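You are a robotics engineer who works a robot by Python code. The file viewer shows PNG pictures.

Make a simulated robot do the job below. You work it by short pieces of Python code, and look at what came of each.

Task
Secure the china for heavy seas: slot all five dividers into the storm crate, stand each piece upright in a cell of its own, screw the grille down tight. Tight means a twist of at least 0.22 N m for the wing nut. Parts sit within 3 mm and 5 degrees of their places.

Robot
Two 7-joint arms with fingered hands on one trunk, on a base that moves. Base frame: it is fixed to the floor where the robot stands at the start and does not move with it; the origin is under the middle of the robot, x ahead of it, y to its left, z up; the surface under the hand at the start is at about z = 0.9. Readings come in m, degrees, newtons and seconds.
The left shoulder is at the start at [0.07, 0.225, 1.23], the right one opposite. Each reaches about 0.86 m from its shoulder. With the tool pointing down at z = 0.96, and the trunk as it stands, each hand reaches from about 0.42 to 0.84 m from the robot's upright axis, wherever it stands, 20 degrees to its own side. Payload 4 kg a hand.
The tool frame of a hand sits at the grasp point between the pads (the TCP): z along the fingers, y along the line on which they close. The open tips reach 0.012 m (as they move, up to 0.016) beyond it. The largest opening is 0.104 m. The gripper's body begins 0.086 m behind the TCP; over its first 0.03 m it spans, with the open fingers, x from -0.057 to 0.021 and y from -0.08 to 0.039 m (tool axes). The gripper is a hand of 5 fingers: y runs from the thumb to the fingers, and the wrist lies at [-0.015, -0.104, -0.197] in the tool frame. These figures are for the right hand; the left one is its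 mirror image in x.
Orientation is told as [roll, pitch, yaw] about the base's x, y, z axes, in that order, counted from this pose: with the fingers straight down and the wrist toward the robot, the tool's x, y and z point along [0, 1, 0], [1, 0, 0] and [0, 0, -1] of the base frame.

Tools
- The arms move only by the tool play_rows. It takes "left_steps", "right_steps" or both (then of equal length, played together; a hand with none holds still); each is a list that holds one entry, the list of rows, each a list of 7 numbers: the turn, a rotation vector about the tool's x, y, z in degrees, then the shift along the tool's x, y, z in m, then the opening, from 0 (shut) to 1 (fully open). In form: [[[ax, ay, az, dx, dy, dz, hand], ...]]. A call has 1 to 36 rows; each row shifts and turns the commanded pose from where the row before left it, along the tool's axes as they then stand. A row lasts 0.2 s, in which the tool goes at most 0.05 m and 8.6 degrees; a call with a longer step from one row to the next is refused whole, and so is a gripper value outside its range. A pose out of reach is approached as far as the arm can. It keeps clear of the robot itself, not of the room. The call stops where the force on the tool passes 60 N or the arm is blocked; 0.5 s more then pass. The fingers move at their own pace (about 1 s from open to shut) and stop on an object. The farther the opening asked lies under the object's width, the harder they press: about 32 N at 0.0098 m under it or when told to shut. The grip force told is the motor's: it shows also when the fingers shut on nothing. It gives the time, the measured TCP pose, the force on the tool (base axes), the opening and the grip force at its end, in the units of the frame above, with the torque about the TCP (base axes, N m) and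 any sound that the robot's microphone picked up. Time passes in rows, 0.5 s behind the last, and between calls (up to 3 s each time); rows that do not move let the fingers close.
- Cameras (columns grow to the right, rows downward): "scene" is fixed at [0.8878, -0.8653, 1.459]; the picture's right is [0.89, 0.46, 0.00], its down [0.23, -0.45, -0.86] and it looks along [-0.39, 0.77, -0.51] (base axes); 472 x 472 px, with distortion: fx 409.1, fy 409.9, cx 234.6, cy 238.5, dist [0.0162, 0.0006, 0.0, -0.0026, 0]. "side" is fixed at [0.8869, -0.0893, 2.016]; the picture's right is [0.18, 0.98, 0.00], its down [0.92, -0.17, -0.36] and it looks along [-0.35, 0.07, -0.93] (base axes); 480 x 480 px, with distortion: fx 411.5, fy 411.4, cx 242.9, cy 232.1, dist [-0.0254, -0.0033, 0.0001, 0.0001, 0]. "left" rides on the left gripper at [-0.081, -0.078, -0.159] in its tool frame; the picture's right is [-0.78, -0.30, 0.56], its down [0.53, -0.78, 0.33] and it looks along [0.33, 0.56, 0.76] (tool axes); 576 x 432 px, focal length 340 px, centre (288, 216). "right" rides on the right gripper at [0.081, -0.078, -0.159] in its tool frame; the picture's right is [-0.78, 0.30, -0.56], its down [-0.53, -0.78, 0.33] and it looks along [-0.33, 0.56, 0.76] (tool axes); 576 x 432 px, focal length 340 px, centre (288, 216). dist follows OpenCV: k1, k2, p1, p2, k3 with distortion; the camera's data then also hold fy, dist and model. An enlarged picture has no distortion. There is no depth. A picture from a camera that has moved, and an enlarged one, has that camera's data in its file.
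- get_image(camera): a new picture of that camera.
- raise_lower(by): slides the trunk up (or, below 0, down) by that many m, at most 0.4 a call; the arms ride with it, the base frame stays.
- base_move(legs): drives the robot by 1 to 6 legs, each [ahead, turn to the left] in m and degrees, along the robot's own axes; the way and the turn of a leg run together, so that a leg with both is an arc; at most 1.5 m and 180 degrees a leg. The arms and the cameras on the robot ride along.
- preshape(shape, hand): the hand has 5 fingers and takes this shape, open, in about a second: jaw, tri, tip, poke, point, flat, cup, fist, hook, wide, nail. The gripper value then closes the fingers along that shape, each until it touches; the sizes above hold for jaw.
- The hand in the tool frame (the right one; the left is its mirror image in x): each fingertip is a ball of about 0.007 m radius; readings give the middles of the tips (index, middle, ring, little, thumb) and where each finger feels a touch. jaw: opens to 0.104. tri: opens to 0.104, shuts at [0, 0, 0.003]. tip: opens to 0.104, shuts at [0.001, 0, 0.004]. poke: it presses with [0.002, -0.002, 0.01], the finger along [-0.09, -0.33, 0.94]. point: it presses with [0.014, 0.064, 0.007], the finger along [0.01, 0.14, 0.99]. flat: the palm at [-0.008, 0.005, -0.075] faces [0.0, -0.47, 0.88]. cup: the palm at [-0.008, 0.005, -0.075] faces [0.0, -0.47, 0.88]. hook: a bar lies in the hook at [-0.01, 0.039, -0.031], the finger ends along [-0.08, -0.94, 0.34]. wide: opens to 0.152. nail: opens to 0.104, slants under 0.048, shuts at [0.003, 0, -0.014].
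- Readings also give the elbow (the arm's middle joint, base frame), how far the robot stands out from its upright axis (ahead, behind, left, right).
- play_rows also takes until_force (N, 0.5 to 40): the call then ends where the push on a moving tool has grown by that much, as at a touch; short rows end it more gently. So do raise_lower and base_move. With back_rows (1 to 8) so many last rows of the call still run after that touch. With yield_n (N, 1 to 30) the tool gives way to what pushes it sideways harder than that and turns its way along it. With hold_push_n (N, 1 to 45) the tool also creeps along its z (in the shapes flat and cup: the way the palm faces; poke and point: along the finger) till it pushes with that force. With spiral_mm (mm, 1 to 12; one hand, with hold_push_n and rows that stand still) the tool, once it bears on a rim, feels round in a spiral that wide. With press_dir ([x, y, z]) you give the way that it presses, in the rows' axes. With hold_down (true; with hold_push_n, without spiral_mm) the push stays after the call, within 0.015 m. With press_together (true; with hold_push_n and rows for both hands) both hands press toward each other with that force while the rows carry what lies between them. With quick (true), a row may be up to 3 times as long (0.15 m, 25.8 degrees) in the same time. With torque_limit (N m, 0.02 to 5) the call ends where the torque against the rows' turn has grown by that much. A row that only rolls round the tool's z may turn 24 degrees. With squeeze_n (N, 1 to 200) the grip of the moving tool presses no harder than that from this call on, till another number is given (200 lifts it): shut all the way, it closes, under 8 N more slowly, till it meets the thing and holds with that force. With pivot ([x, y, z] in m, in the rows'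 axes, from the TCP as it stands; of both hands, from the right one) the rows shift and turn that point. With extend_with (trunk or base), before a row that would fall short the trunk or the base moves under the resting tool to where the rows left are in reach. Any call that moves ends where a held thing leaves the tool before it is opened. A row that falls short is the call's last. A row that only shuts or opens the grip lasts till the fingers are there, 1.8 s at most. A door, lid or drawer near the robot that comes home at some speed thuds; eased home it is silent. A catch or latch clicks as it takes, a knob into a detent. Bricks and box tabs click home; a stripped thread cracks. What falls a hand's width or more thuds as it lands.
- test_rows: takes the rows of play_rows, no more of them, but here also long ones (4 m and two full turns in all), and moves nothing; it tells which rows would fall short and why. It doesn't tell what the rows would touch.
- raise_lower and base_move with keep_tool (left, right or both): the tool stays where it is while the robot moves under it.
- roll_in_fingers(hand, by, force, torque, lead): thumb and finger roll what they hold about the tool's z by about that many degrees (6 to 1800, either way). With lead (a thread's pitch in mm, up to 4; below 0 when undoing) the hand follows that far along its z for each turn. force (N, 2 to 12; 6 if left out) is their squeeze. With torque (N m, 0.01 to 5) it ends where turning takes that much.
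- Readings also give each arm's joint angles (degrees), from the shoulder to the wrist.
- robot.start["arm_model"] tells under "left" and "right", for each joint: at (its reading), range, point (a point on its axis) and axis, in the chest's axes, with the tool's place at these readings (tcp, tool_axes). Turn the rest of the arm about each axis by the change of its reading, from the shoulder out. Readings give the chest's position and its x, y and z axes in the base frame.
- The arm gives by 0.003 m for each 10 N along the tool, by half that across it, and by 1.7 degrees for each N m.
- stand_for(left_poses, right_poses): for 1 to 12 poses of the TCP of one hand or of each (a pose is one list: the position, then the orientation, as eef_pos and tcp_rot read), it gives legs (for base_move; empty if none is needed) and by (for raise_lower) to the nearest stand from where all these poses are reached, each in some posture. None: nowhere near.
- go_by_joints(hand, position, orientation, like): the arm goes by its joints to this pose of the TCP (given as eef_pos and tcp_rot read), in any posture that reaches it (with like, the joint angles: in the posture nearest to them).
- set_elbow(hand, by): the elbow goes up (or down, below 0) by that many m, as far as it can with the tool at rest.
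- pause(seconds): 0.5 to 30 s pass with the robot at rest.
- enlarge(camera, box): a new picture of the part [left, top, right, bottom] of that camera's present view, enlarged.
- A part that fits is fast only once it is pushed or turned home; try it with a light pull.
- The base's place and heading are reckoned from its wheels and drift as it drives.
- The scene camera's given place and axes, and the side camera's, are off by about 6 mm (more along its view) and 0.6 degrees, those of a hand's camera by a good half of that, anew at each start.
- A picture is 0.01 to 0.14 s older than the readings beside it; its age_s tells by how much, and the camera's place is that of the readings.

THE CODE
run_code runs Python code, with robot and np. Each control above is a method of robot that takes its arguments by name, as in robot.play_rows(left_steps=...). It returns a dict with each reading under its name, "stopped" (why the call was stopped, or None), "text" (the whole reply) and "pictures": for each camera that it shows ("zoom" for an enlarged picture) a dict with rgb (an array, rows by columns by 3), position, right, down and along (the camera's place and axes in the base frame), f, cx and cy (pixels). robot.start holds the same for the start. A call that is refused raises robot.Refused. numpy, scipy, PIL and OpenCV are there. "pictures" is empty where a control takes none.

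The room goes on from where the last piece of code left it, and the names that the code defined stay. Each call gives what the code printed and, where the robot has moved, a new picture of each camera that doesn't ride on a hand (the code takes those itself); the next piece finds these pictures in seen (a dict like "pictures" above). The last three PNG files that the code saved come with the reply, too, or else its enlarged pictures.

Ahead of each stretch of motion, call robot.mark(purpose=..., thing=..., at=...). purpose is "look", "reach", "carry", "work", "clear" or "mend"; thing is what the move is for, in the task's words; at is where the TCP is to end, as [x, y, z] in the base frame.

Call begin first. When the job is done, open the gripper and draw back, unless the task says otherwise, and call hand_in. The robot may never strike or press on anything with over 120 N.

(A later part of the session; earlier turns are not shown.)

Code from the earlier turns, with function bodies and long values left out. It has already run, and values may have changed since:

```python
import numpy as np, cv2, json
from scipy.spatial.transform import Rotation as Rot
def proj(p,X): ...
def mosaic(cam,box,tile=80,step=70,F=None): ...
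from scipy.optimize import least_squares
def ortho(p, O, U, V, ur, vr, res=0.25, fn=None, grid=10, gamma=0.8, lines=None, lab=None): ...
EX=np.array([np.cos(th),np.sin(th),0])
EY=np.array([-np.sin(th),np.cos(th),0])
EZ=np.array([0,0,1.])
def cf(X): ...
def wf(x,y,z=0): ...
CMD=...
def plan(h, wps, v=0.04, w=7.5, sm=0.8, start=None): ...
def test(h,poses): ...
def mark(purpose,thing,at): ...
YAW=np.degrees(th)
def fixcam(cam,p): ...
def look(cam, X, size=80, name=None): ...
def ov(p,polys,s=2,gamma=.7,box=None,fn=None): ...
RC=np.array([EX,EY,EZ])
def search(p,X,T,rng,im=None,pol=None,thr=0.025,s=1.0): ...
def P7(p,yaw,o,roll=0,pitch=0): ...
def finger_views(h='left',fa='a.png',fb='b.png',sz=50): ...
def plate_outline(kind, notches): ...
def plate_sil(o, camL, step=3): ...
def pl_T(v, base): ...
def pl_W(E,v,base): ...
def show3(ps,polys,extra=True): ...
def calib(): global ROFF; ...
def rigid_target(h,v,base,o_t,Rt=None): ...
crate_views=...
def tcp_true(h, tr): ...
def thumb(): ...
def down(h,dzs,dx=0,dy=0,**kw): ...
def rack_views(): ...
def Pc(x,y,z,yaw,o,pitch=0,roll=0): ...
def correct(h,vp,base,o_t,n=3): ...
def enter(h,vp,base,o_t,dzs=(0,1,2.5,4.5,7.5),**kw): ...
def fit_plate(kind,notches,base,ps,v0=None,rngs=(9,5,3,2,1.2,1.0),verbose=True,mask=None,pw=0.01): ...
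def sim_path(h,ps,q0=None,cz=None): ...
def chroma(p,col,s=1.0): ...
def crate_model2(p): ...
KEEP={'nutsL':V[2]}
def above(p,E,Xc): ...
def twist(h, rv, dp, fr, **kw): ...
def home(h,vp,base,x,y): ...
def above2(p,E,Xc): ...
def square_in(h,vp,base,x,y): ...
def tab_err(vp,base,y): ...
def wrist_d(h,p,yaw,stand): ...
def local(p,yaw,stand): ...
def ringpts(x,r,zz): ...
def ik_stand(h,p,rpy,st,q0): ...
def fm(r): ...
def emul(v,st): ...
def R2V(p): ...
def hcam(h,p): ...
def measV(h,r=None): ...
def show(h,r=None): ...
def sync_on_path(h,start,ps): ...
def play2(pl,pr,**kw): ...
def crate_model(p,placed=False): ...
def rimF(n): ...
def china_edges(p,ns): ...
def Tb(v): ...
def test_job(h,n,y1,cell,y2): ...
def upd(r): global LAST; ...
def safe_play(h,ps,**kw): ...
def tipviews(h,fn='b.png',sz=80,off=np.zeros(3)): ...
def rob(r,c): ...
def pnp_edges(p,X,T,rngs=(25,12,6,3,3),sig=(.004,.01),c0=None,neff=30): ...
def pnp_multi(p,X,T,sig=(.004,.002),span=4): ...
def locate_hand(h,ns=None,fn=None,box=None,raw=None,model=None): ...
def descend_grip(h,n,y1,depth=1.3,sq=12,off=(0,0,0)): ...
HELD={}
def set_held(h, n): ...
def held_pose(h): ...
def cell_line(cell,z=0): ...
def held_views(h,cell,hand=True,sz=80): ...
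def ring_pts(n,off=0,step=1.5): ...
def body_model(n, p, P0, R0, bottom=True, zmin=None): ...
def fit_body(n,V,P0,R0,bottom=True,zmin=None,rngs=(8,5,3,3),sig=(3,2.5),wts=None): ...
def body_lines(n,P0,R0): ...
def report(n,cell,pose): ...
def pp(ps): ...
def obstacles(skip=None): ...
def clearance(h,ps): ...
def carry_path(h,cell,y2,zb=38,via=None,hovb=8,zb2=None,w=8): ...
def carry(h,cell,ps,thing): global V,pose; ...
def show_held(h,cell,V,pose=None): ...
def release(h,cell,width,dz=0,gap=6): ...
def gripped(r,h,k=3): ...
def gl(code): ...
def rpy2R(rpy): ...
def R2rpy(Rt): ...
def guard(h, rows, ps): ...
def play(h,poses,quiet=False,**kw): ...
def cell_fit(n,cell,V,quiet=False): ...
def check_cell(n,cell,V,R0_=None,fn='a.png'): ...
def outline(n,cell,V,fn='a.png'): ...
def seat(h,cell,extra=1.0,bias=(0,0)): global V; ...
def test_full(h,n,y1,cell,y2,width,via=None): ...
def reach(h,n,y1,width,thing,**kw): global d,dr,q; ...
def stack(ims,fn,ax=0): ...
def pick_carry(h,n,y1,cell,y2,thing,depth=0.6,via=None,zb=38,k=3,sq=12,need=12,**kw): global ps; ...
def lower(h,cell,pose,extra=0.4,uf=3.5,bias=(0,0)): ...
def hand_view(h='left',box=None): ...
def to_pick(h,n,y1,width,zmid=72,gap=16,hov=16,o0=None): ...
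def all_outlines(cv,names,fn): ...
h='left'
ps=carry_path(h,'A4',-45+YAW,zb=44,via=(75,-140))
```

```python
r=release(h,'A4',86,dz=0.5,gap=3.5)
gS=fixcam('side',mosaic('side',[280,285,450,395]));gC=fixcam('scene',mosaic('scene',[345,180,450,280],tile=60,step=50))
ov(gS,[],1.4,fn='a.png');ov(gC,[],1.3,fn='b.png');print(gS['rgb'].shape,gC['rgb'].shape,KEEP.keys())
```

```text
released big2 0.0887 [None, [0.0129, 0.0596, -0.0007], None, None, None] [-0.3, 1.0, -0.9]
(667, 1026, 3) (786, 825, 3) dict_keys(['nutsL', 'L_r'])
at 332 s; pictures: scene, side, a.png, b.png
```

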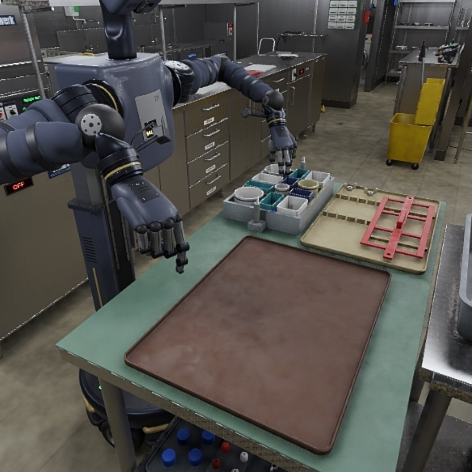

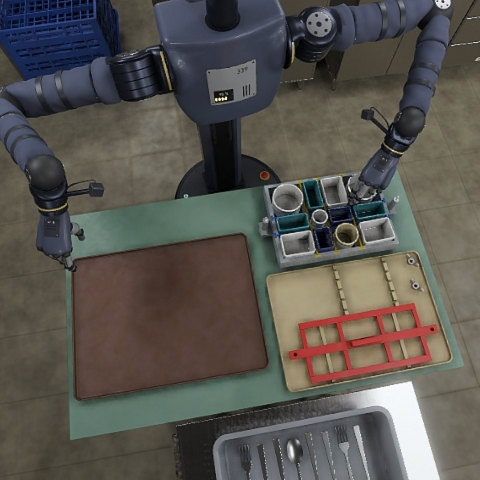

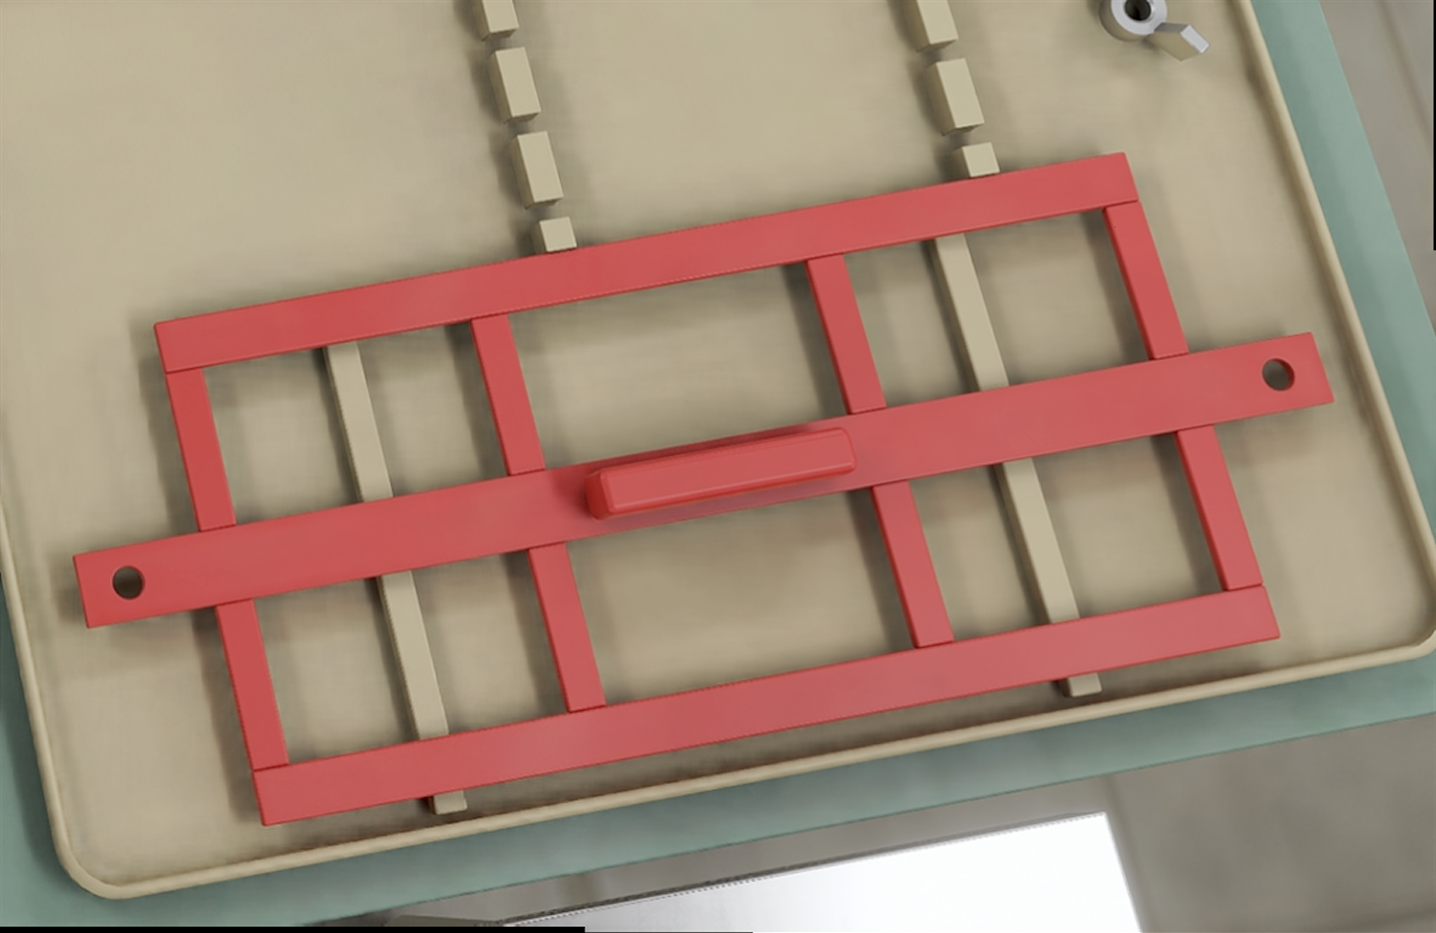

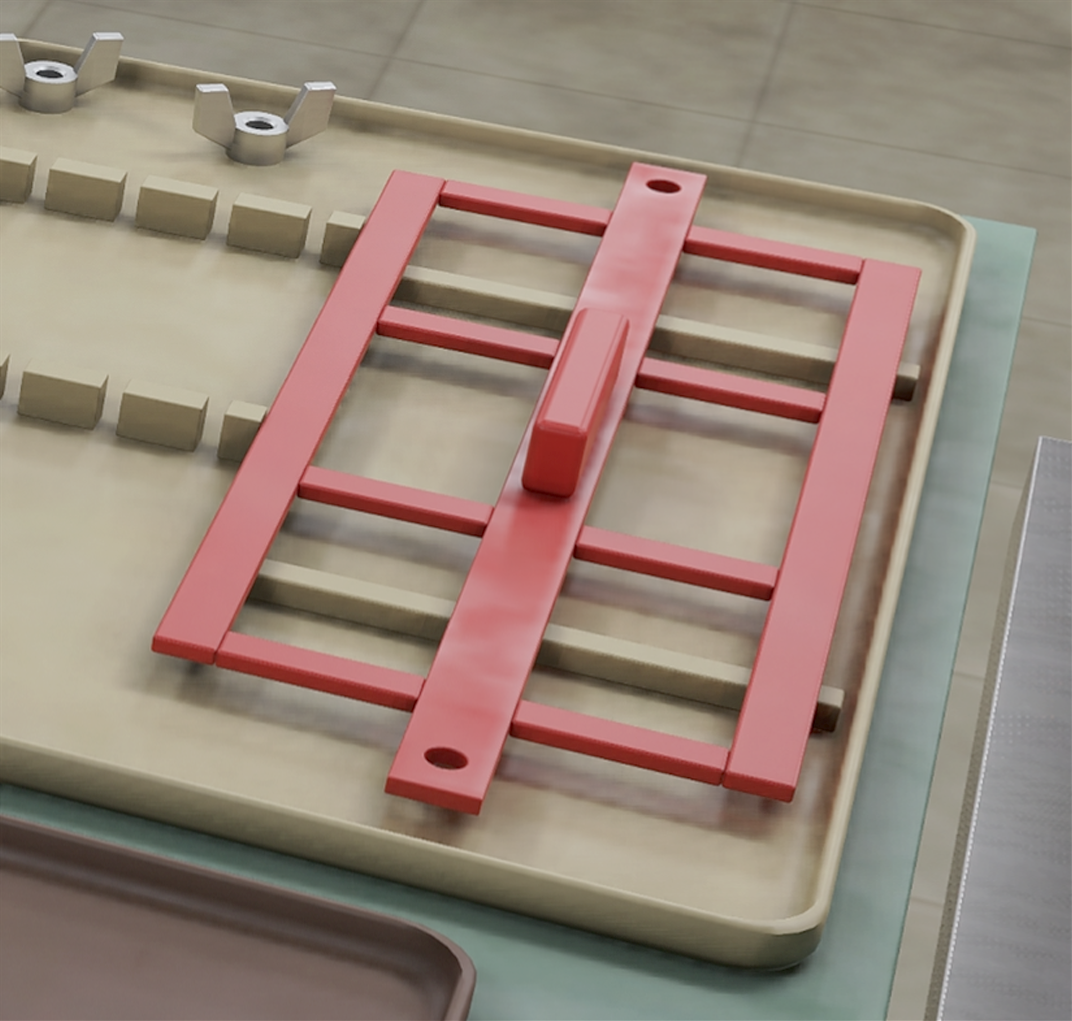

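```python
GC0=wf(354.3,12.6,-38.3)
def rect(x0,x1,y0,y1): return [(y0,x0),(y1,x0),(y1,x1),(y0,x1),(y0,x0)]
tt_=np.linspace(0,2*np.pi,40)
GL=[rect(-12,12,-200,200),rect(-75.5,-59.5,-160,160),rect(59.5,75.5,-160,160)]+[rect(-59.5,59.5,y-6,y+6) for y in(-154,-55,55,154)]+[np.c_[y+5.25*np.cos(tt_),5.25*np.sin(tt_)] for y in(-185,185)]
stack([ortho(p_,GC0,EY,EX,(-215,215),(-90,90),.25,lines=GL) for p_ in(gS,gC)],'a.png',0)
ims=[]
for yy in(-185,185):
    pz=look('scene',wf(0,yy,30),30);dirx=np.cross(wf(0,yy,30)-pz['position'],EZ);dirx/=np.linalg.norm(dirx)
    ims.append(ortho(pz,wf(0,yy,0),dirx,-EZ,(-20,20),(-52,-12),.08,grid=5))
    pz=look('side',wf(0,yy,40),30);ims.append(ortho(pz,wf(0,yy,44),EY,EX,(-20,20),(-20,20),.08,grid=5,lines=[np.c_[4*np.cos(tt_),4*np.sin(tt_)]]))
stack(ims,'b.png',1);
```

```text
at 332 s; pictures: a.png, b.png
```

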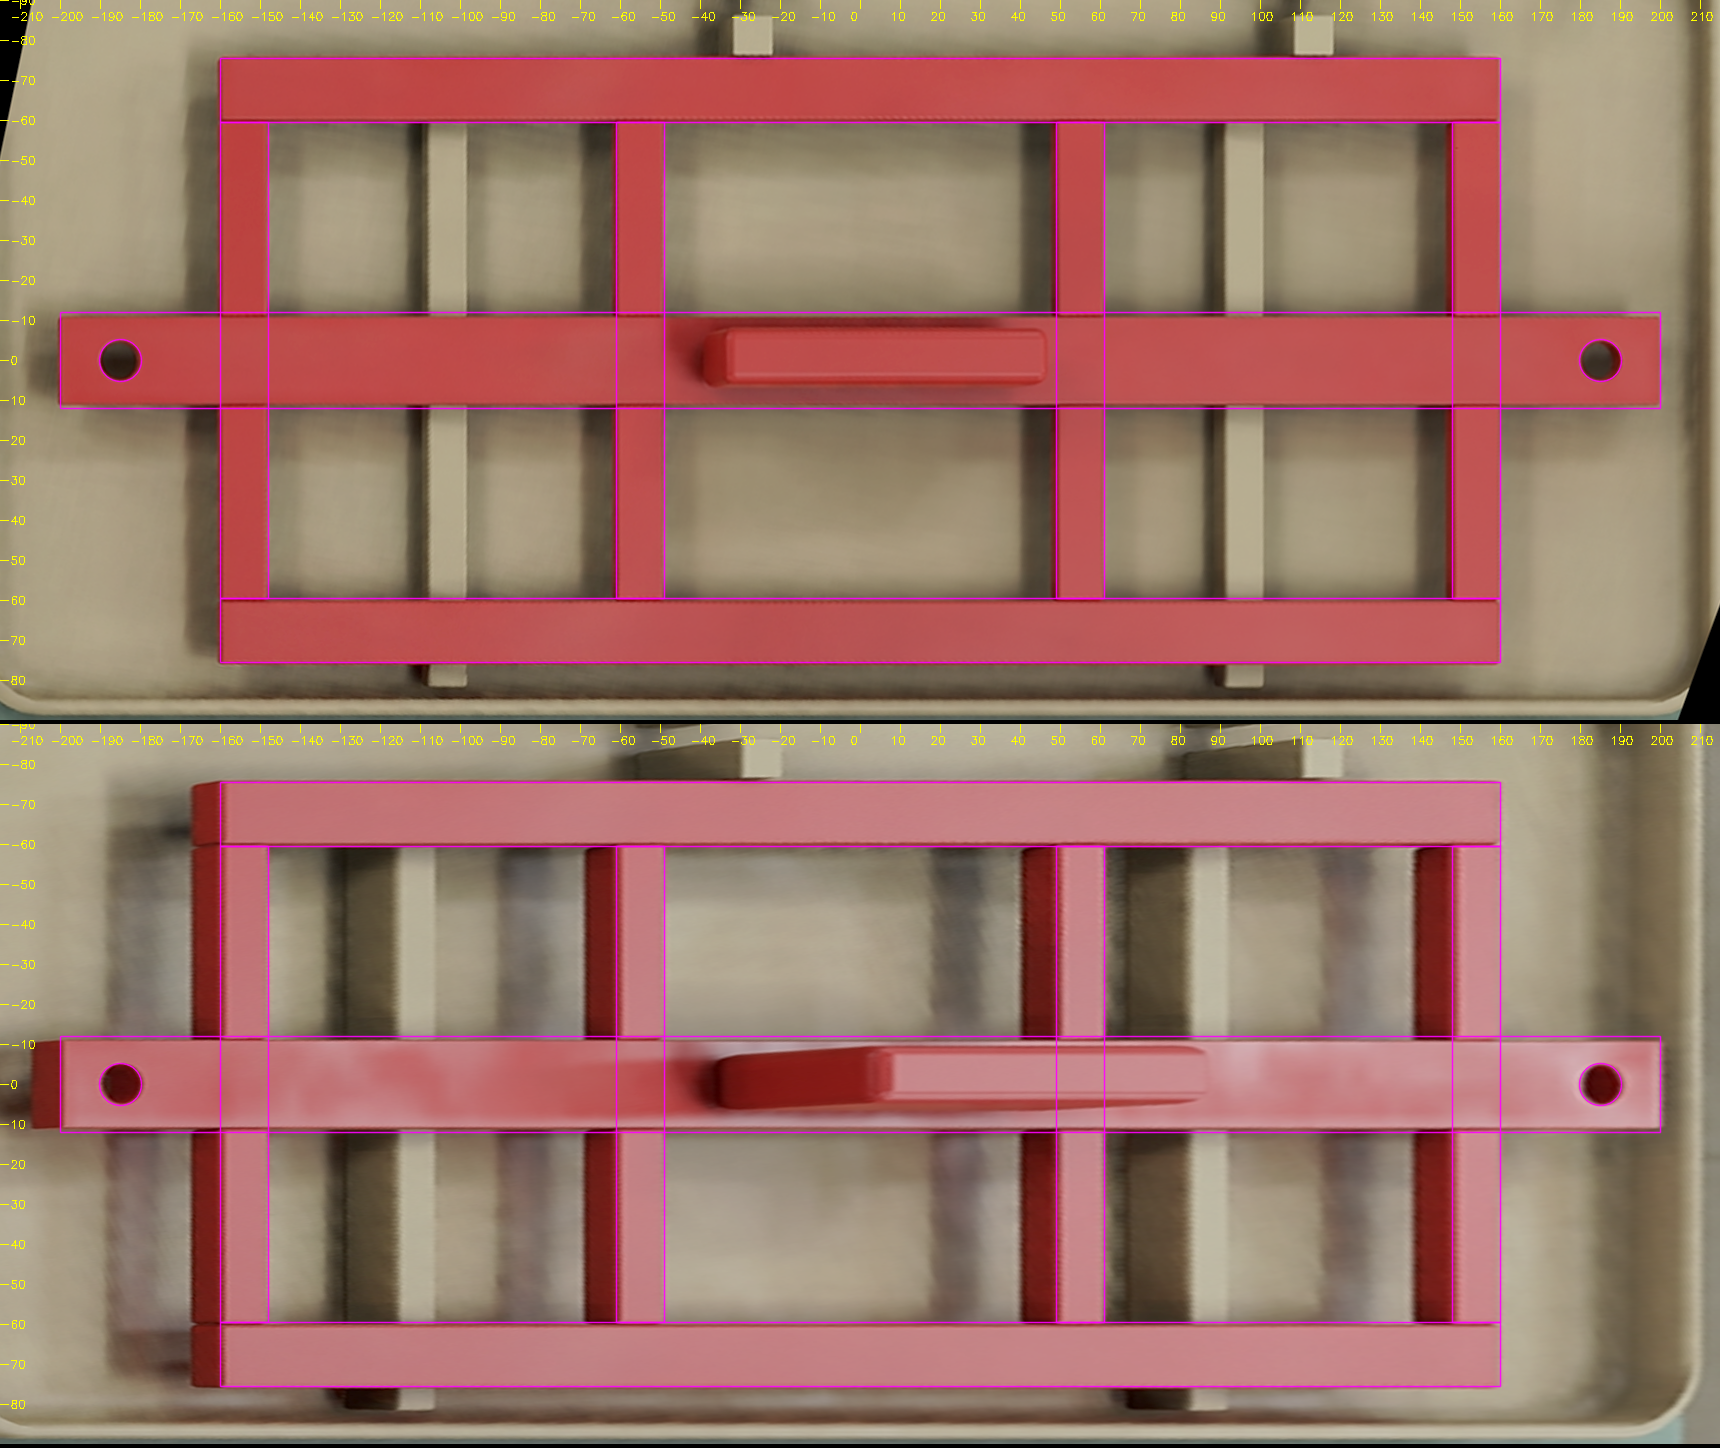

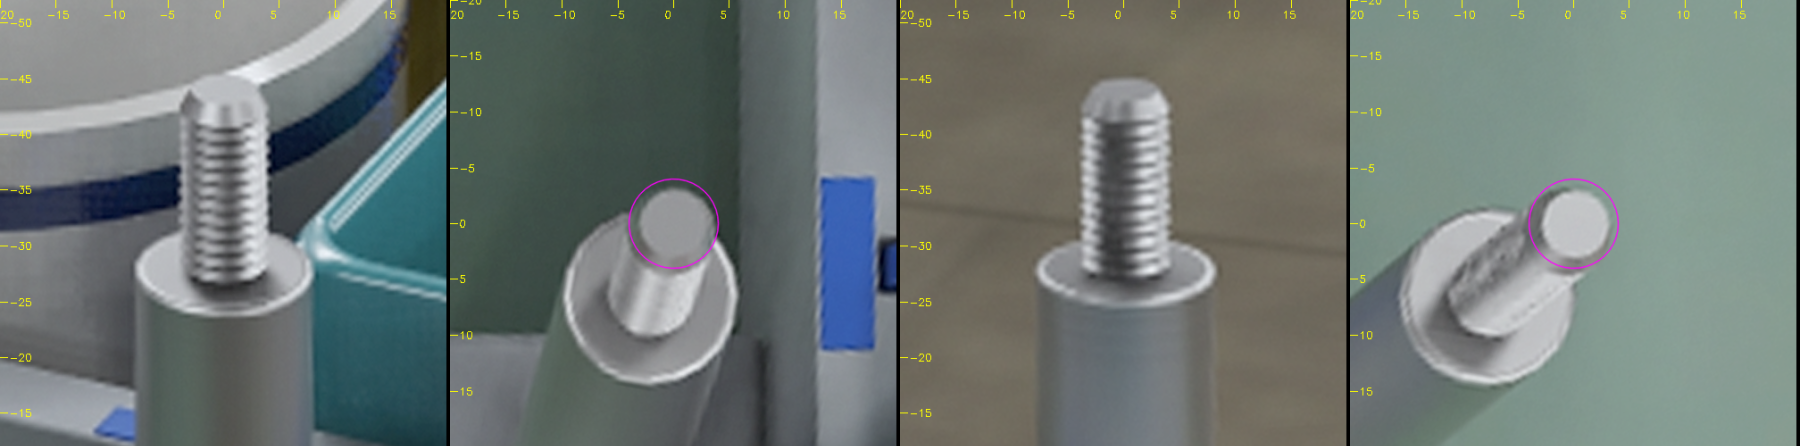

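```python
def _gseg():
    S=[]  # (x0,y0,x1,y1,nx,ny)
    for s in(1,-1):
        S+=[(75.7*s,-159,75.7*s,159,s,0),(-10,200*s,10,200*s,0,s)]
        for t in(1,-1):
            S+=[(11*s,162*t,11*s,199*t,s,0),(13*t,160*s,75*t,160*s,0,s),(13*t,148*s,58*t,148*s,0,-s),(13*t,61*s,58*t,61*s,0,s),(13*t,49*s,58*t,49*s,0,-s),(11*s,63*t,11*s,146*t,s,0),(59.9*s,63*t,59.9*s,146*t,-s,0)]
        S+=[(59.9*s,-47,59.9*s,47,-s,0)]
    P=[];N=[]
    for x0,y0,x1,y1,nx,ny in S:
        m=max(3,int(np.hypot(x1-x0,y1-y0)/2.5));P.append(np.linspace((x0,y0),(x1,y1),m));N.append(np.tile((nx,ny),(m,1)))
    return np.vstack(P),np.vstack(N).astype(float)
GP,GN=_gseg()
def grille_model(p,P0,Rg):
    c=Rg.T@(p['position']-P0)*1000;front=((c[:2]-GP)*GN).sum(1)>0
    return np.c_[GP,np.where(front,-4.8,-.2)],np.c_[-GN[:,1],GN[:,0],np.zeros(len(GP))],np.c_[GN,np.zeros(len(GP))]
def fit_grille(Vs,P0,Rg,rngs=(12,6,3,3)):
    v=np.zeros(6);ch=[chroma(p,'R') for p in Vs];pose_=lambda v:(P0+v[:3]/1000,Rot.from_rotvec(np.radians(v[3:])).as_matrix()@Rg)
    for rng in rngs:
        Pv,Rv=pose_(v);obs=[]
        for p,c in zip(Vs,ch):
            X,T,N=grille_model(p,Pv,Rv);sc=p['f']/np.linalg.norm(p['position']-Pv)/1000
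            ok,m,nn=search(p,Pv+X@Rv.T/1000,T@Rv.T,max(3,int(round(rng*sc/2.2))),im=c,pol=N@Rv.T,thr=.05);obs.append((p,X[ok],m[ok],nn[ok],sc))
        def e(v):
            Pv,Rv=pose_(v);return [((proj(p,Pv+X@Rv.T/1000)-m)*nn).sum(1)/sc for p,X,m,nn,sc in obs]
        v=least_squares(lambda v:np.concatenate([rob(x/.3,max(.7,rng/3))*np.sqrt(60/max(60,len(x))) for x in e(v)]+[v[:3]/5,v[3:]/3]),v).x
    return pose_(v),[(int((abs(x)<.5).sum()),len(x)) for x in e(v)]
def grep(po):
    P,Rg=po;hs=[cf(P+Rg@np.array([0,y,-5])/1000) for y in(-185,185)];rv=np.degrees(Rot.from_matrix(RC@Rg).as_rotvec())
    print('centre',cf(P).round(2),'rot',rv.round(2),'holes(bottom)',hs[0].round(2),hs[1].round(2));return cf(P),rv,hs
GPOSE,st=fit_grille([gS,gC],GC0,RC.T);print(st);grep(GPOSE)
for pit in(0,-3,-5):
    c=cf(CMD[h]['p']);ps=plan(h,[(wf(c[0]-1.5,c[1]+1.5,c[2]+24),None,None,.016),(wf(c[0]+50,c[1]-10,72),[0,0,-40],None,.035),(wf(300,20,62),[0,pit,YAW],30/104,.045),(wf(354.3,12.6,15),None,None,.03),(wf(354.3,12.6,-22),None,None,.02),(wf(354.3,12.6,40),None,None,.03),(wf(280,10,78),None,None),(wf(0,0,78),None,None),(wf(0,0,49),None,None)])
    print(pit,len(ps),test(h,ps[:36])[:200].split('\n')[0])
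```

```text
[(820, 972), (675, 943)]
centre [354.24  12.27 -37.48] rot [-0.01  0.13 -0.01] holes(bottom) [ 354.19 -172.73  -42.46] [354.27 197.27 -42.51]
0 29 every row is in reach
-3 29 every row is in reach
-5 29 every row is in reach
at 332 s; pictures: scene, side
```

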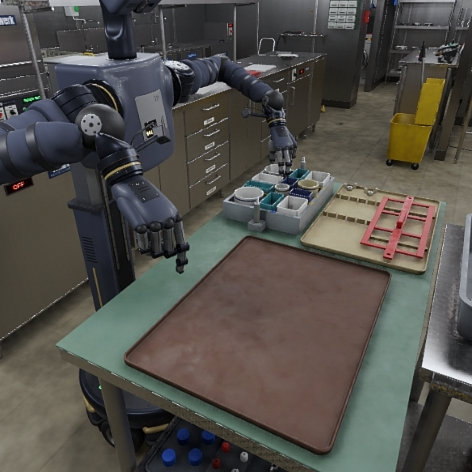

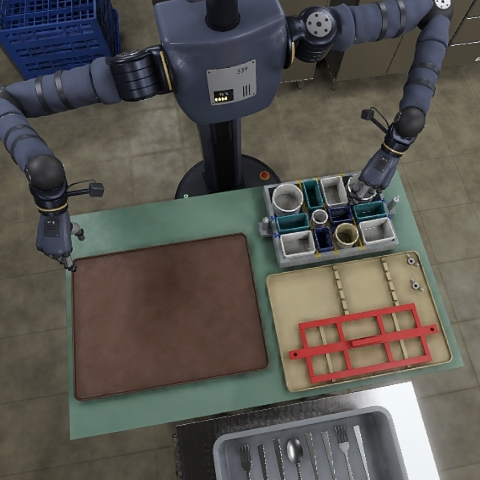

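```python
GPIT=-3.
c=cf(CMD[h]['p']);ps=plan(h,[(wf(c[0]-1.5,c[1]+1.5,c[2]+6),None,None,.006),(wf(c[0]-1.5,c[1]+1.5,c[2]+26),None,None,.018),(wf(c[0]+50,c[1]-10,72),[0,0,-40],None,.035),(wf(300,22,56),[0,GPIT,YAW],32/104,.045),(wf(354.8,12.3,12),None,None,.03),(wf(354.8,12.3,0),None,None,.012)])
mark('reach','grille',wf(354.8,12.3,-22));r=safe_play(h,ps)
def gmodel_world(p):
    X,T,N=grille_model(p,*GPOSE);return GPOSE[0]+X@GPOSE[1].T/1000,T@GPOSE[1].T
q,d,dr=locate_hand(h,fn='a.png',model=gmodel_world);tipviews(h,off=d);print(r['left_fingertips'])
cv=crate_views(hand=False);all_outlines(cv,['big2','t3','w2','b1'],'c.png')
```

```text
left t 336.1 cmd(crate) [354.8  12.3   0. ] [ 0.   -3.   -0.83] dev [ 1.2 -0.7 -1. ] [-0.  -0.2  0.1] F [0.8, 0.3, 1.5] M [0.0, -0.03, -0.03] w 0.0328 grip 0.0 touch None  [] []
locate (481, 0.43) cam corr [-0.8  0.3  2.4] [-0.05  0.    0.07] true-cmd [-0.3  0.   1.3] [ 0.02 -0.07  0.06]
[[-0.0085, 0.0231, 0.0041], [0.0088, 0.0227, 0.0042], [0.0246, -0.0064, -0.0549], [0.0358, -0.0077, -0.0622], [-0.0005, -0.024, 0.0029]]
at 336 s; pictures: scene, side, a.png, b.png, c.png
```

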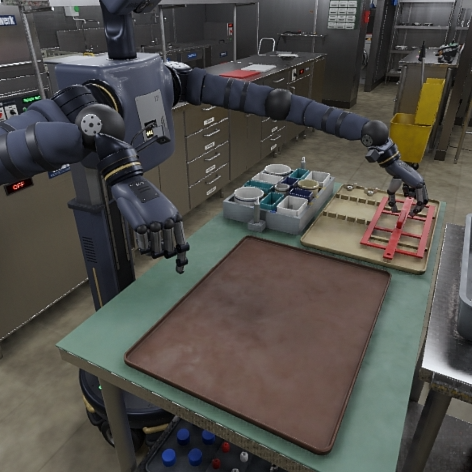

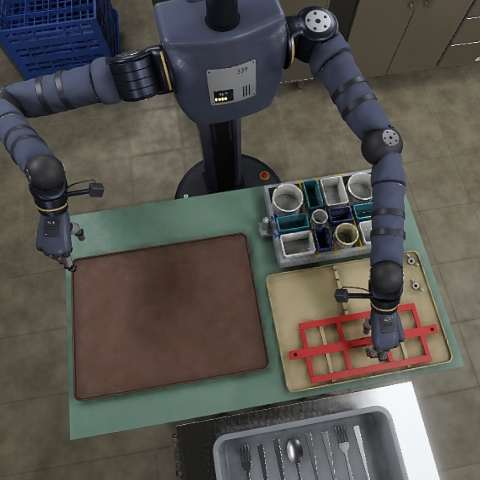

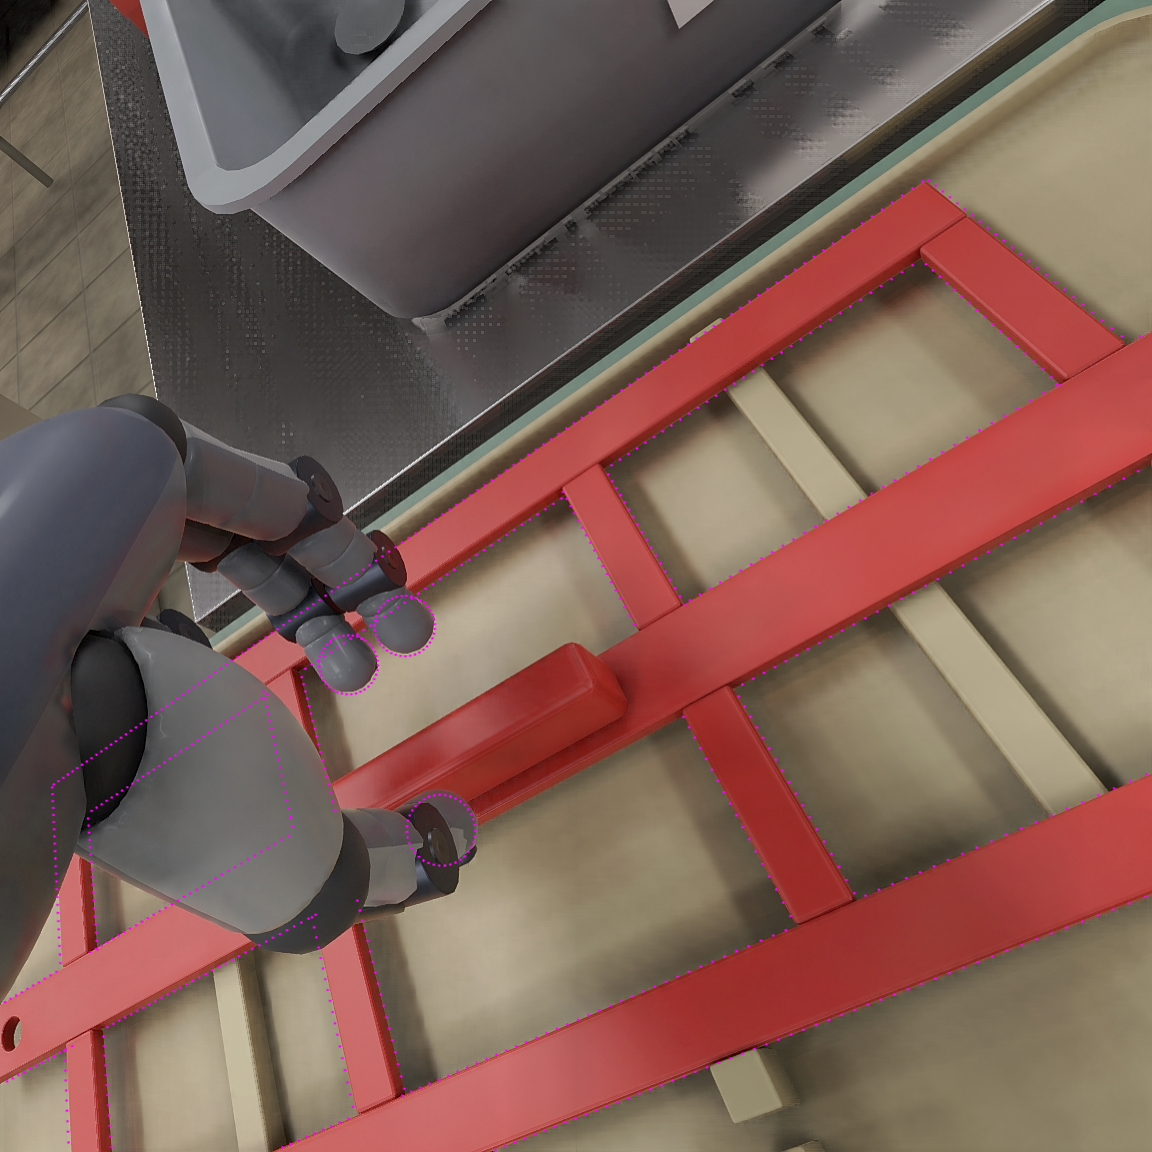

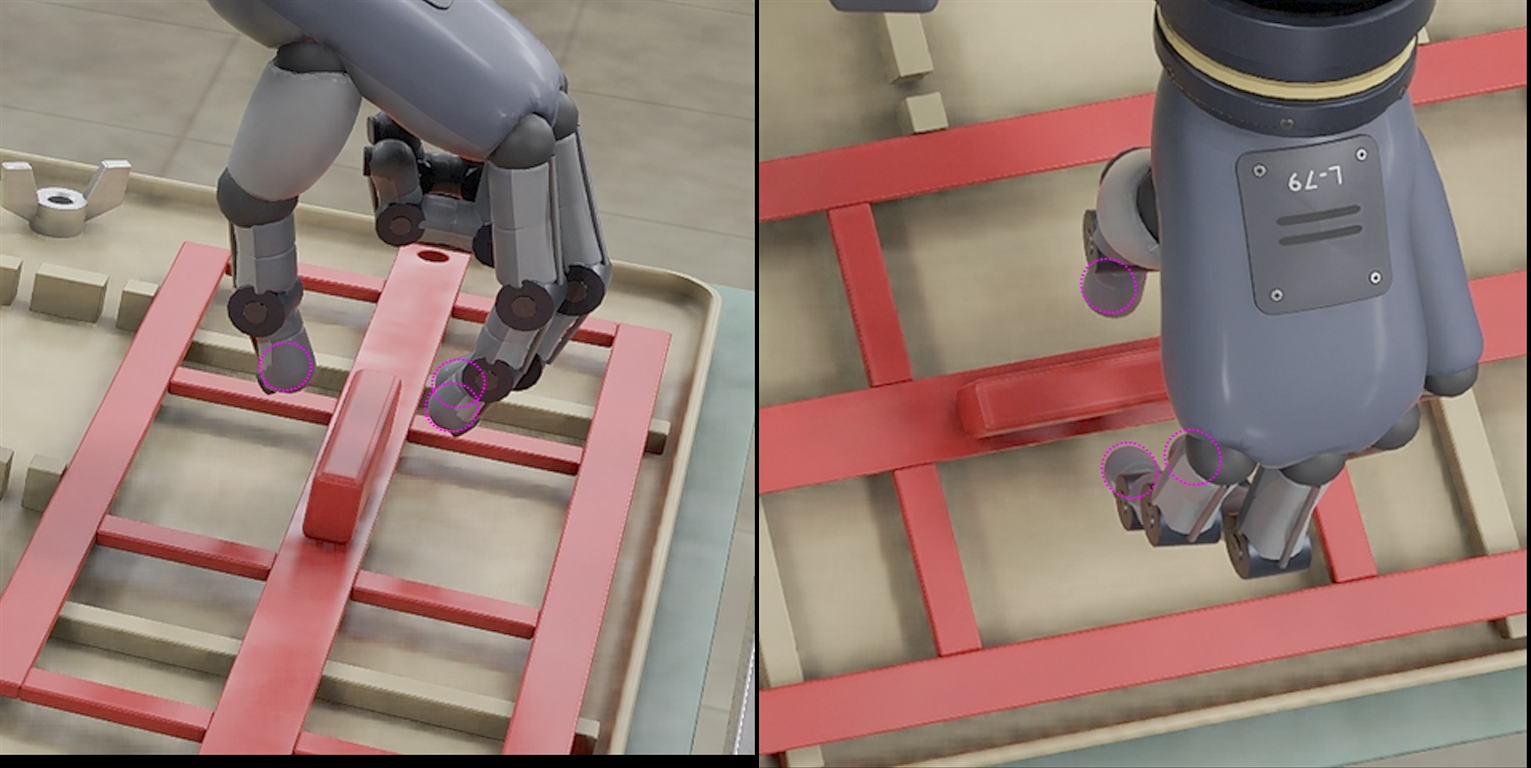

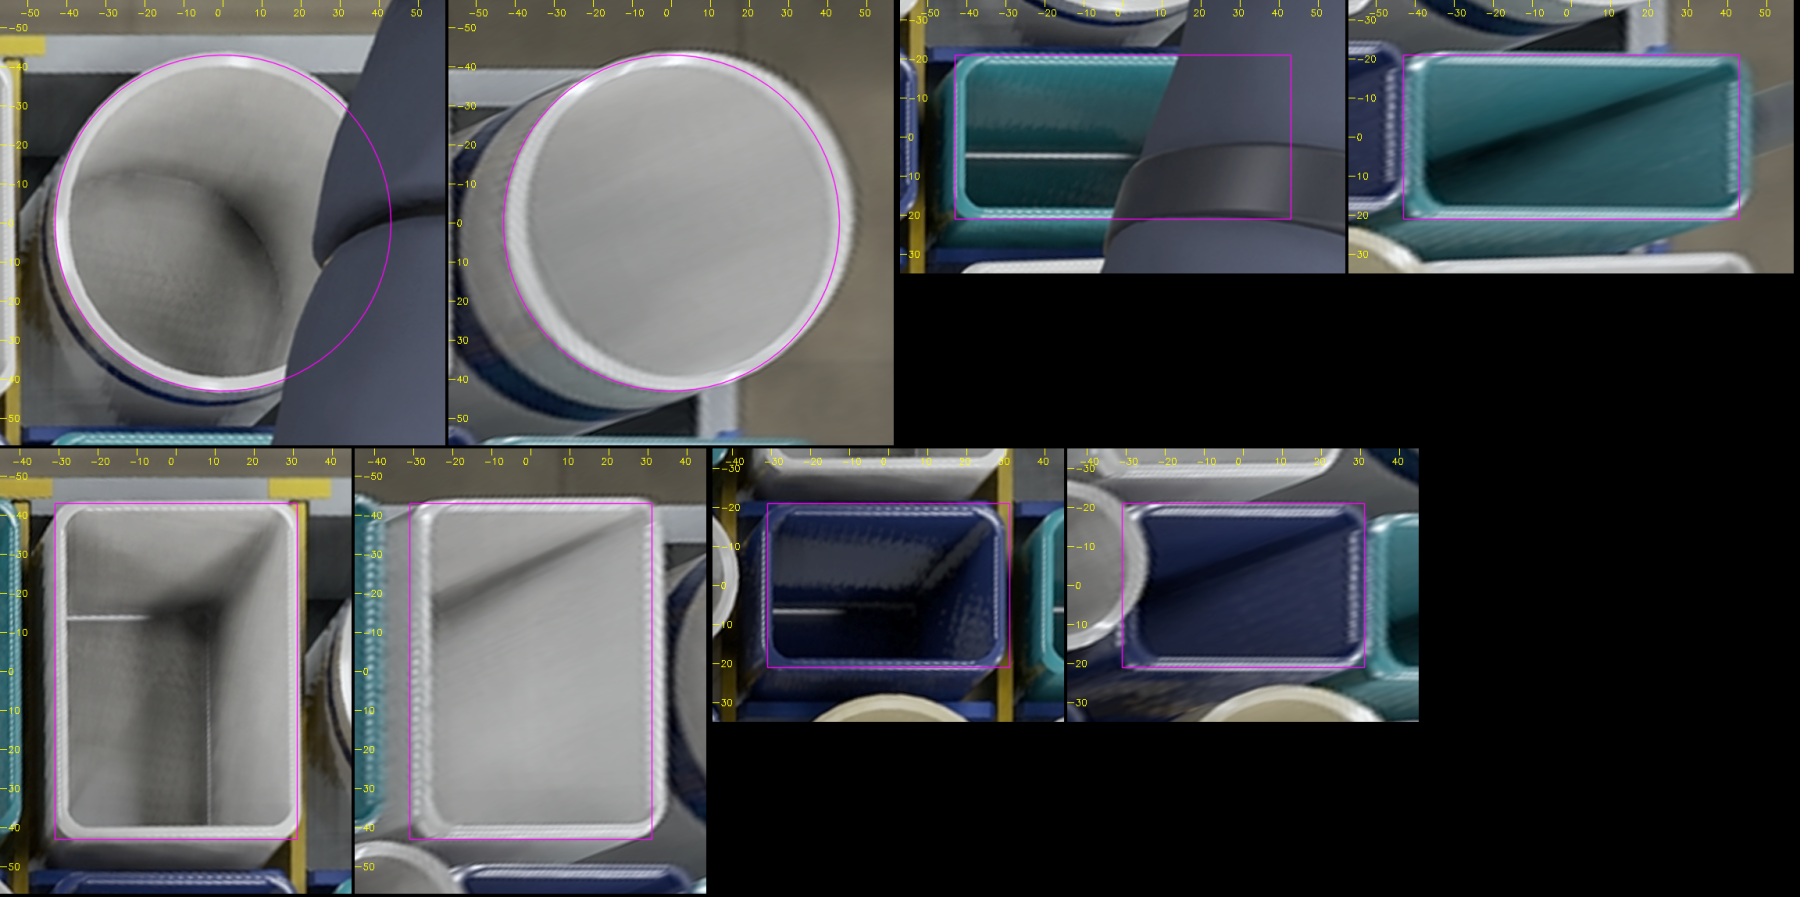

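```python
CMD[h]['p']+=d/1000
ps=np.array([Pc(354.6,12.3,z,YAW,32/104,GPIT) for z in(-2,-7,-13,-18.5,-21)]);r=play(h,ps,until_force=4)
if not r['stopped'] and not r.get('left_touch'):
    g=ps[-1].copy();g[6]=0;r=play(h,[g,g],squeeze_n=26);print(r['left_fingertips'])
    if gripped(r,h,3):
        Rt=rpy2R(CMD[h]['rpy']);GH=dict(p=Rt.T@(GPOSE[0]-CMD[h]['p']),R=Rt.T@GPOSE[1])
        def gpose(): Rt=rpy2R(CMD['left']['rpy']);return CMD['left']['p']+Rt@GH['p'],Rt@GH['R']
        mark('carry','grille onto the studs',wf(0.4,0,49.5))
        gps=plan(h,[(wf(354.6,12.3,-8),None,None,.008),(wf(354.6,12.3,35),None,None,.02),(wf(290,10,84),None,None,.03),(wf(40,1.5,86),None,None,.035),(wf(0.4,0.1,82),None,None,.018),(wf(0.4,0.1,71),None,None,.008)]);pp(gps);print(test(h,gps)[:22])
        r=play(h,gps[:4])
        Vg=[fixcam('side',mosaic('side',[280,285,450,395])),fixcam('scene',mosaic('scene',[345,170,450,280],tile=60,step=50))];po,st=fit_grille(Vg,*gpose());print(st);grep(gpose());grep(po)
```

```text
left t 337.6 cmd(crate) [354.6  12.3 -21. ] [ 0.   -3.   -0.83] dev [ 2.2 -2.3 -1.2] [-0.  -0.2  0.1] F [0.8, 0.0, -0.7] M [0.0, -0.01, -0.01] w 0.033 grip 0.1 touch None  [] []
left t 339.3 cmd(crate) [354.6  12.3 -21. ] [ 0.   -3.   -0.83] dev [ 2.4 -1.9 -1.3] [-0.  -0.2  0.1] F [0.6, 0.5, 1.6] M [0.02, -0.01, 0.02] w 0.0089 grip 25.9 touch [[-0.0104, 0.0055, 0.003], [0.007, 0.0052, 0.0031], None, None, [-0.0006, -0.0088, 0.0028]]  [('left_mean force', [0.41, 0.13, 0.18])] []
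[[-0.0104, 0.0089, 0.0037], [0.0069, 0.0094, 0.0046], [0.0247, -0.0066, -0.0579], [0.0359, -0.0075, -0.0644], [-0.0019, -0.0131, 0.002]]
[[354.6   12.3  -19.46   0.    -3.    -0.83   0.  ]
 [354.6   12.3  -14.08   0.    -3.    -0.83   0.  ]
 [354.6   12.3   -2.84   0.    -3.    -0.83   0.  ]
 [354.19  12.29  14.09   0.    -3.    -0.83   0.  ]
 [348.5   12.08  33.09   0.    -3.    -0.83   0.  ]
 [332.16  11.5   51.42   0.    -3.    -0.83   0.  ]
 [308.98  10.68  68.5    0.    -3.    -0.83   0.  ]
 [281.8    9.73  80.24   0.    -3.    -0.83   0.  ]
 [249.75   8.63  84.13   0.    -3.    -0.83   0.  ]
 [215.57   7.47  84.6    0.    -3.    -0.83   0.  ]
 [181.26   6.3   84.87   0.    -3.    -0.83   0.  ]
 [146.96   5.14  85.14   0.    -3.    -0.83   0.  ]
 [112.66   3.97  85.42   0.    -3.    -0.83   0.  ]
 [ 78.59   2.81  85.66   0.    -3.    -0.83   0.  ]
 [ 48.07   1.77  85.48   0.    -3.    -0.83   0.  ]
 [ 25.18   0.97  84.34   0.    -3.    -0.83   0.  ]
 [  9.49   0.42  81.79   0.    -3.    -0.83   0.  ]
 [  1.77   0.15  77.02   0.    -3.    -0.83   0.  ]
 [  0.4    0.1   72.54   0.    -3.    -0.83   0.  ]
 [  0.4    0.1   71.     0.    -3.    -0.83   0.  ]]
every row is in reach

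left t 340.6 cmd(crate) [354.2  12.3  14.1] [ 0.   -3.   -0.83] dev [ 0.3 -0.6 -1.9] [-0.  -0.2  0.1] F [0.4, -0.7, -1.8] M [0.0, -0.03, 0.0] w 0.0064 grip 26.5 touch [[-0.008, 0.0062, 0.005], [0.0073, 0.0041, 0.003], None, None, [-0.0008, -0.0087, 0.0028]]  [] []
[(47, 117), (186, 259)]
centre [353.83  12.25  -2.4 ] rot [-0.01  0.13 -0.01] holes(bottom) [ 353.78 -172.75   -7.37] [353.87 197.25  -7.42]
centre [352.96   8.8   -1.88] rot [ 1.3  -3.55  1.76] holes(bottom) [ 359.07 -175.95  -10.9 ] [347.46 193.78  -2.84]
at 341 s; pictures: scene, side, 1728_zoom.png, 1729_zoom.png, 1730_zoom.png
```

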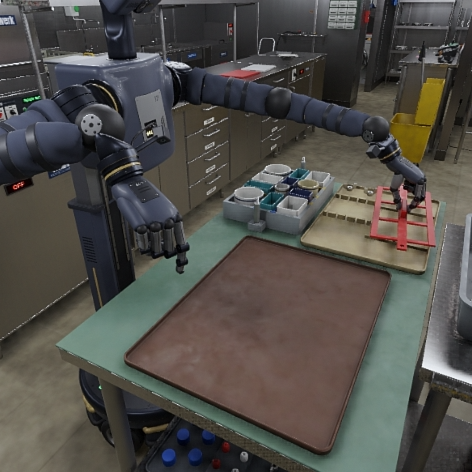

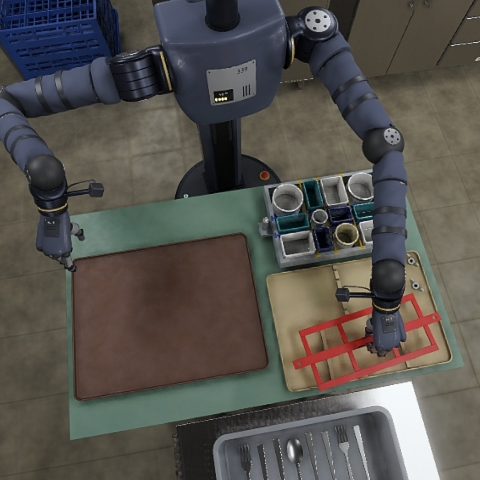

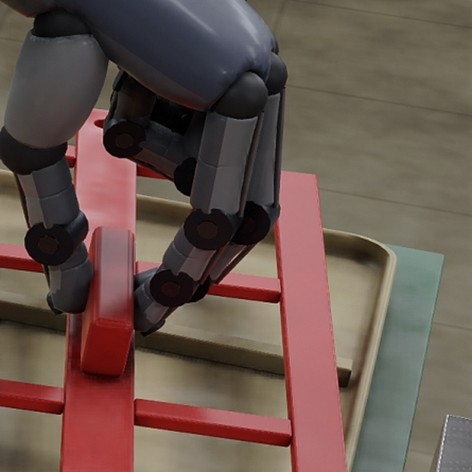

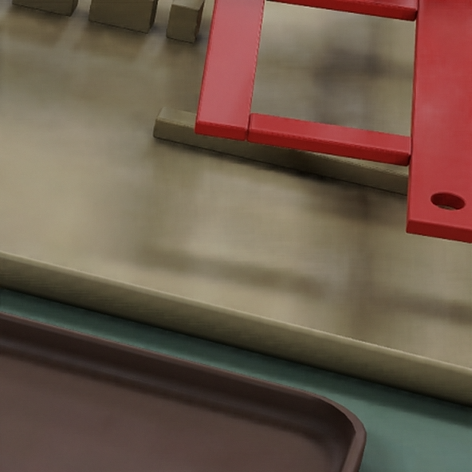

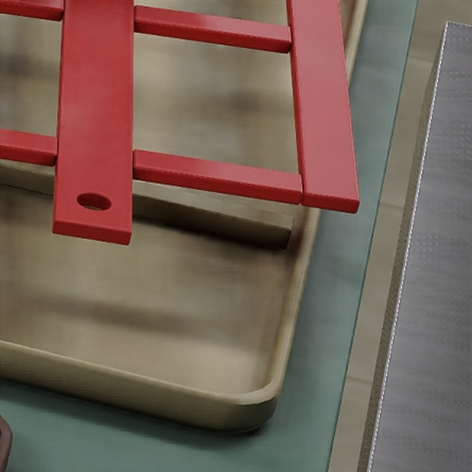

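```python
def fit_grille_multi(Vs,P0,Rg,yaws=(0,),pits=(0,),rolls=(0,)):
    best=None
    for yw in yaws:
      for pt in pits:
       for rl in rolls:
        po,st=fit_grille(Vs,P0,Rot.from_euler('xyz',[rl,pt,yw],degrees=True).as_matrix()@Rg,rngs=(20,12,6,3,3));s=sum(x[0] for x in st)
        if best is None or s>best[0]: best=(s,po,st)
    return best[1],best[2]
po,st=fit_grille_multi(Vg,*gpose(),yaws=(6,8,10,12),pits=(0,-4));print(st);grep(po)
def gov(Vs,po,fn='a.png'):
    ims=[]
    for p_ in Vs:
        X=grille_model(p_,*po)[0];ims.append(ov(p_,[po[0]+X@po[1].T/1000],700/p_['rgb'].shape[0]))
    stack(ims,fn,1)
gov(Vg,po)
```

```text
[(789, 837), (671, 846)]
centre [353.9  12.5  -3.5] rot [ 1.06 -0.66  7.78] holes(bottom) [ 379.02 -170.67  -11.77] [328.88 195.86  -5.23]
at 341 s; pictures: a.png
```

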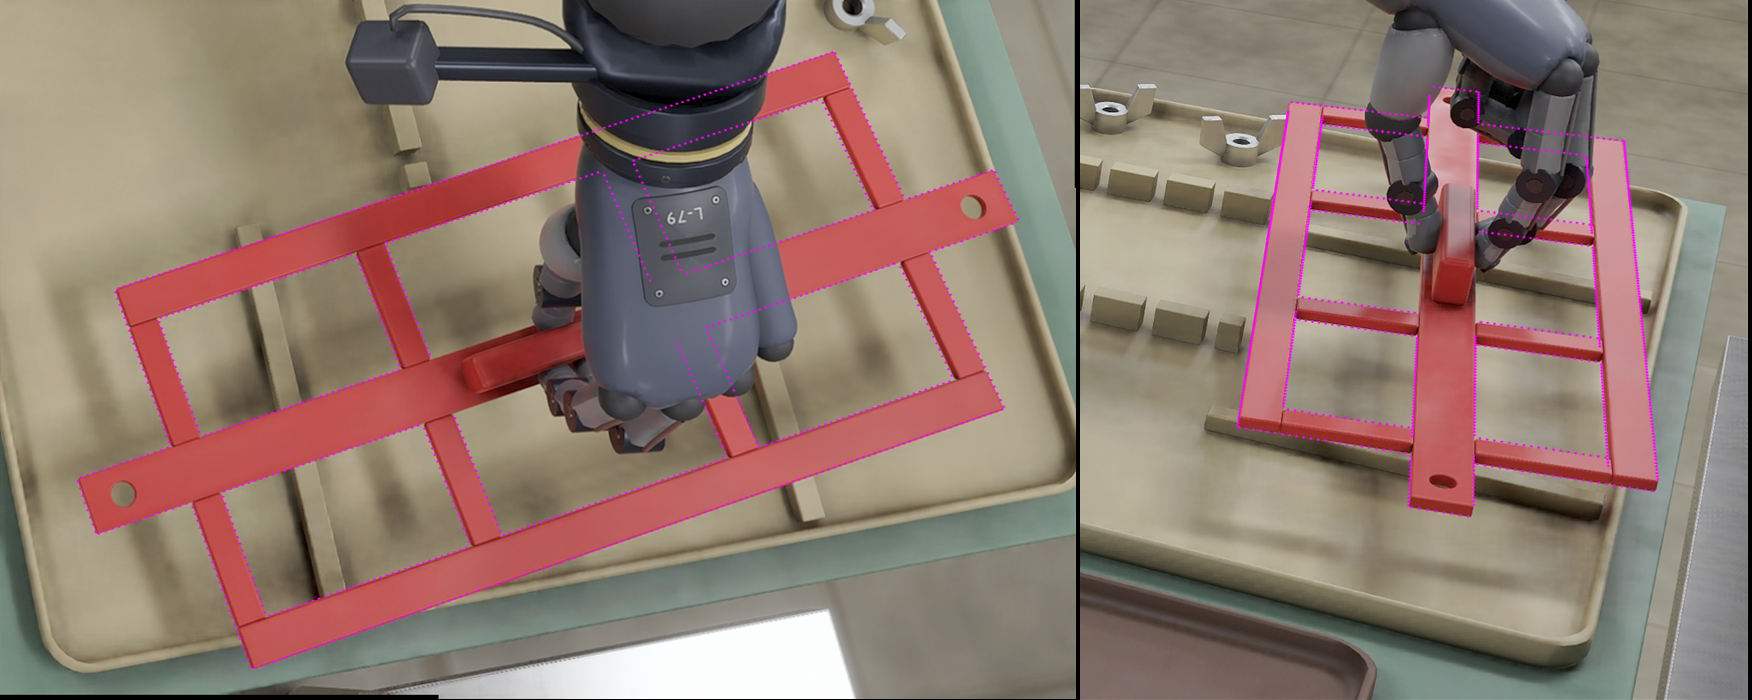

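```python
Vg=[fixcam('side',mosaic('side',[280,285,450,395])),fixcam('scene',mosaic('scene',[345,170,450,280],tile=60,step=50))];po2,st=fit_grille(Vg,*po);print(st);grep(po2)
def set_gh(po):
    global GH
    Rt=rpy2R(CMD['left']['rpy']);GH=dict(p=Rt.T@(po[0]-CMD['left']['p']),R=Rt.T@po[1])
def tcp_for(x,y,zb,rv=(0,0,0)):
    # TCP pose that puts the grille's underside centre at (x,y,zb), square to the crate
    Rg=Rot.from_rotvec(np.radians(rv)@RC).as_matrix()@RC.T;Rt=Rg@GH['R'].T;return np.r_[wf(x,y,zb+5)-Rt@GH['p'],R2rpy(Rt),0]
drift=np.degrees(Rot.from_matrix(po2[1]@po[1].T).magnitude());print('drift',drift)
if drift<.5:
    set_gh(po2);e=tcp_for(0.1,0.2,52);print(cf(e[:3]),e[3:6]);c=cf(CMD[h]['p']);t=cf(e[:3])
    gps=plan(h,[(wf(c[0]-8,c[1],45),None,None,.02),(wf(290,10,t[2]+13),CMD[h]['rpy']*.7+e[3:6]*.3,None,.028),(wf(40,1.5,t[2]+13),e[3:6],None,.032),(wf(t[0]+4,t[1],t[2]+9),None,None,.016),(e[:3],None,None,.007)])
    r=safe_play(h,gps)
    def gviews(): return [fixcam('side',mosaic('side',[252,160,422,275])),fixcam('scene',mosaic('scene',[215,135,345,235],tile=60,step=50))]
    Vg=gviews();po,st=fit_grille_multi(Vg,*gpose(),yaws=(-2,0,2));print(st);grep(po);gov(Vg,po)
```

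```text
[(790, 837), (674, 844)]
centre [353.9   12.5   -3.51] rot [ 1.06 -0.66  7.78] holes(bottom) [ 379.02 -170.67  -11.77] [328.88 195.86  -5.24]
drift 0.002574110745249418
[ 0.586   0.2601 74.5907] [-1.103  -2.4135 -8.5604]
left t 344.3 cmd(crate) [ 0.6  0.3 74.6] [-1.1  -2.41 -8.56] dev [ 1.3  0.  -1.3] [0.2 0.1 0.2] F [-0.4, -0.5, -1.7] M [-0.01, -0.02, -0.02] w 0.0078 grip 25.8 touch [[-0.0075, 0.0054, 0.0043], [0.0099, 0.0047, 0.0035], None, None, [0.0018, -0.0091, 0.0033]]  [] []
[(769, 868), (770, 814)]
centre [-0.4   2.19 57.73] rot [ 0.6   0.25 -2.13] holes(bottom) [  -7.31 -182.62   50.79] [  6.46 187.1   54.66]
at 344 s; pictures: scene, side, a.png
```

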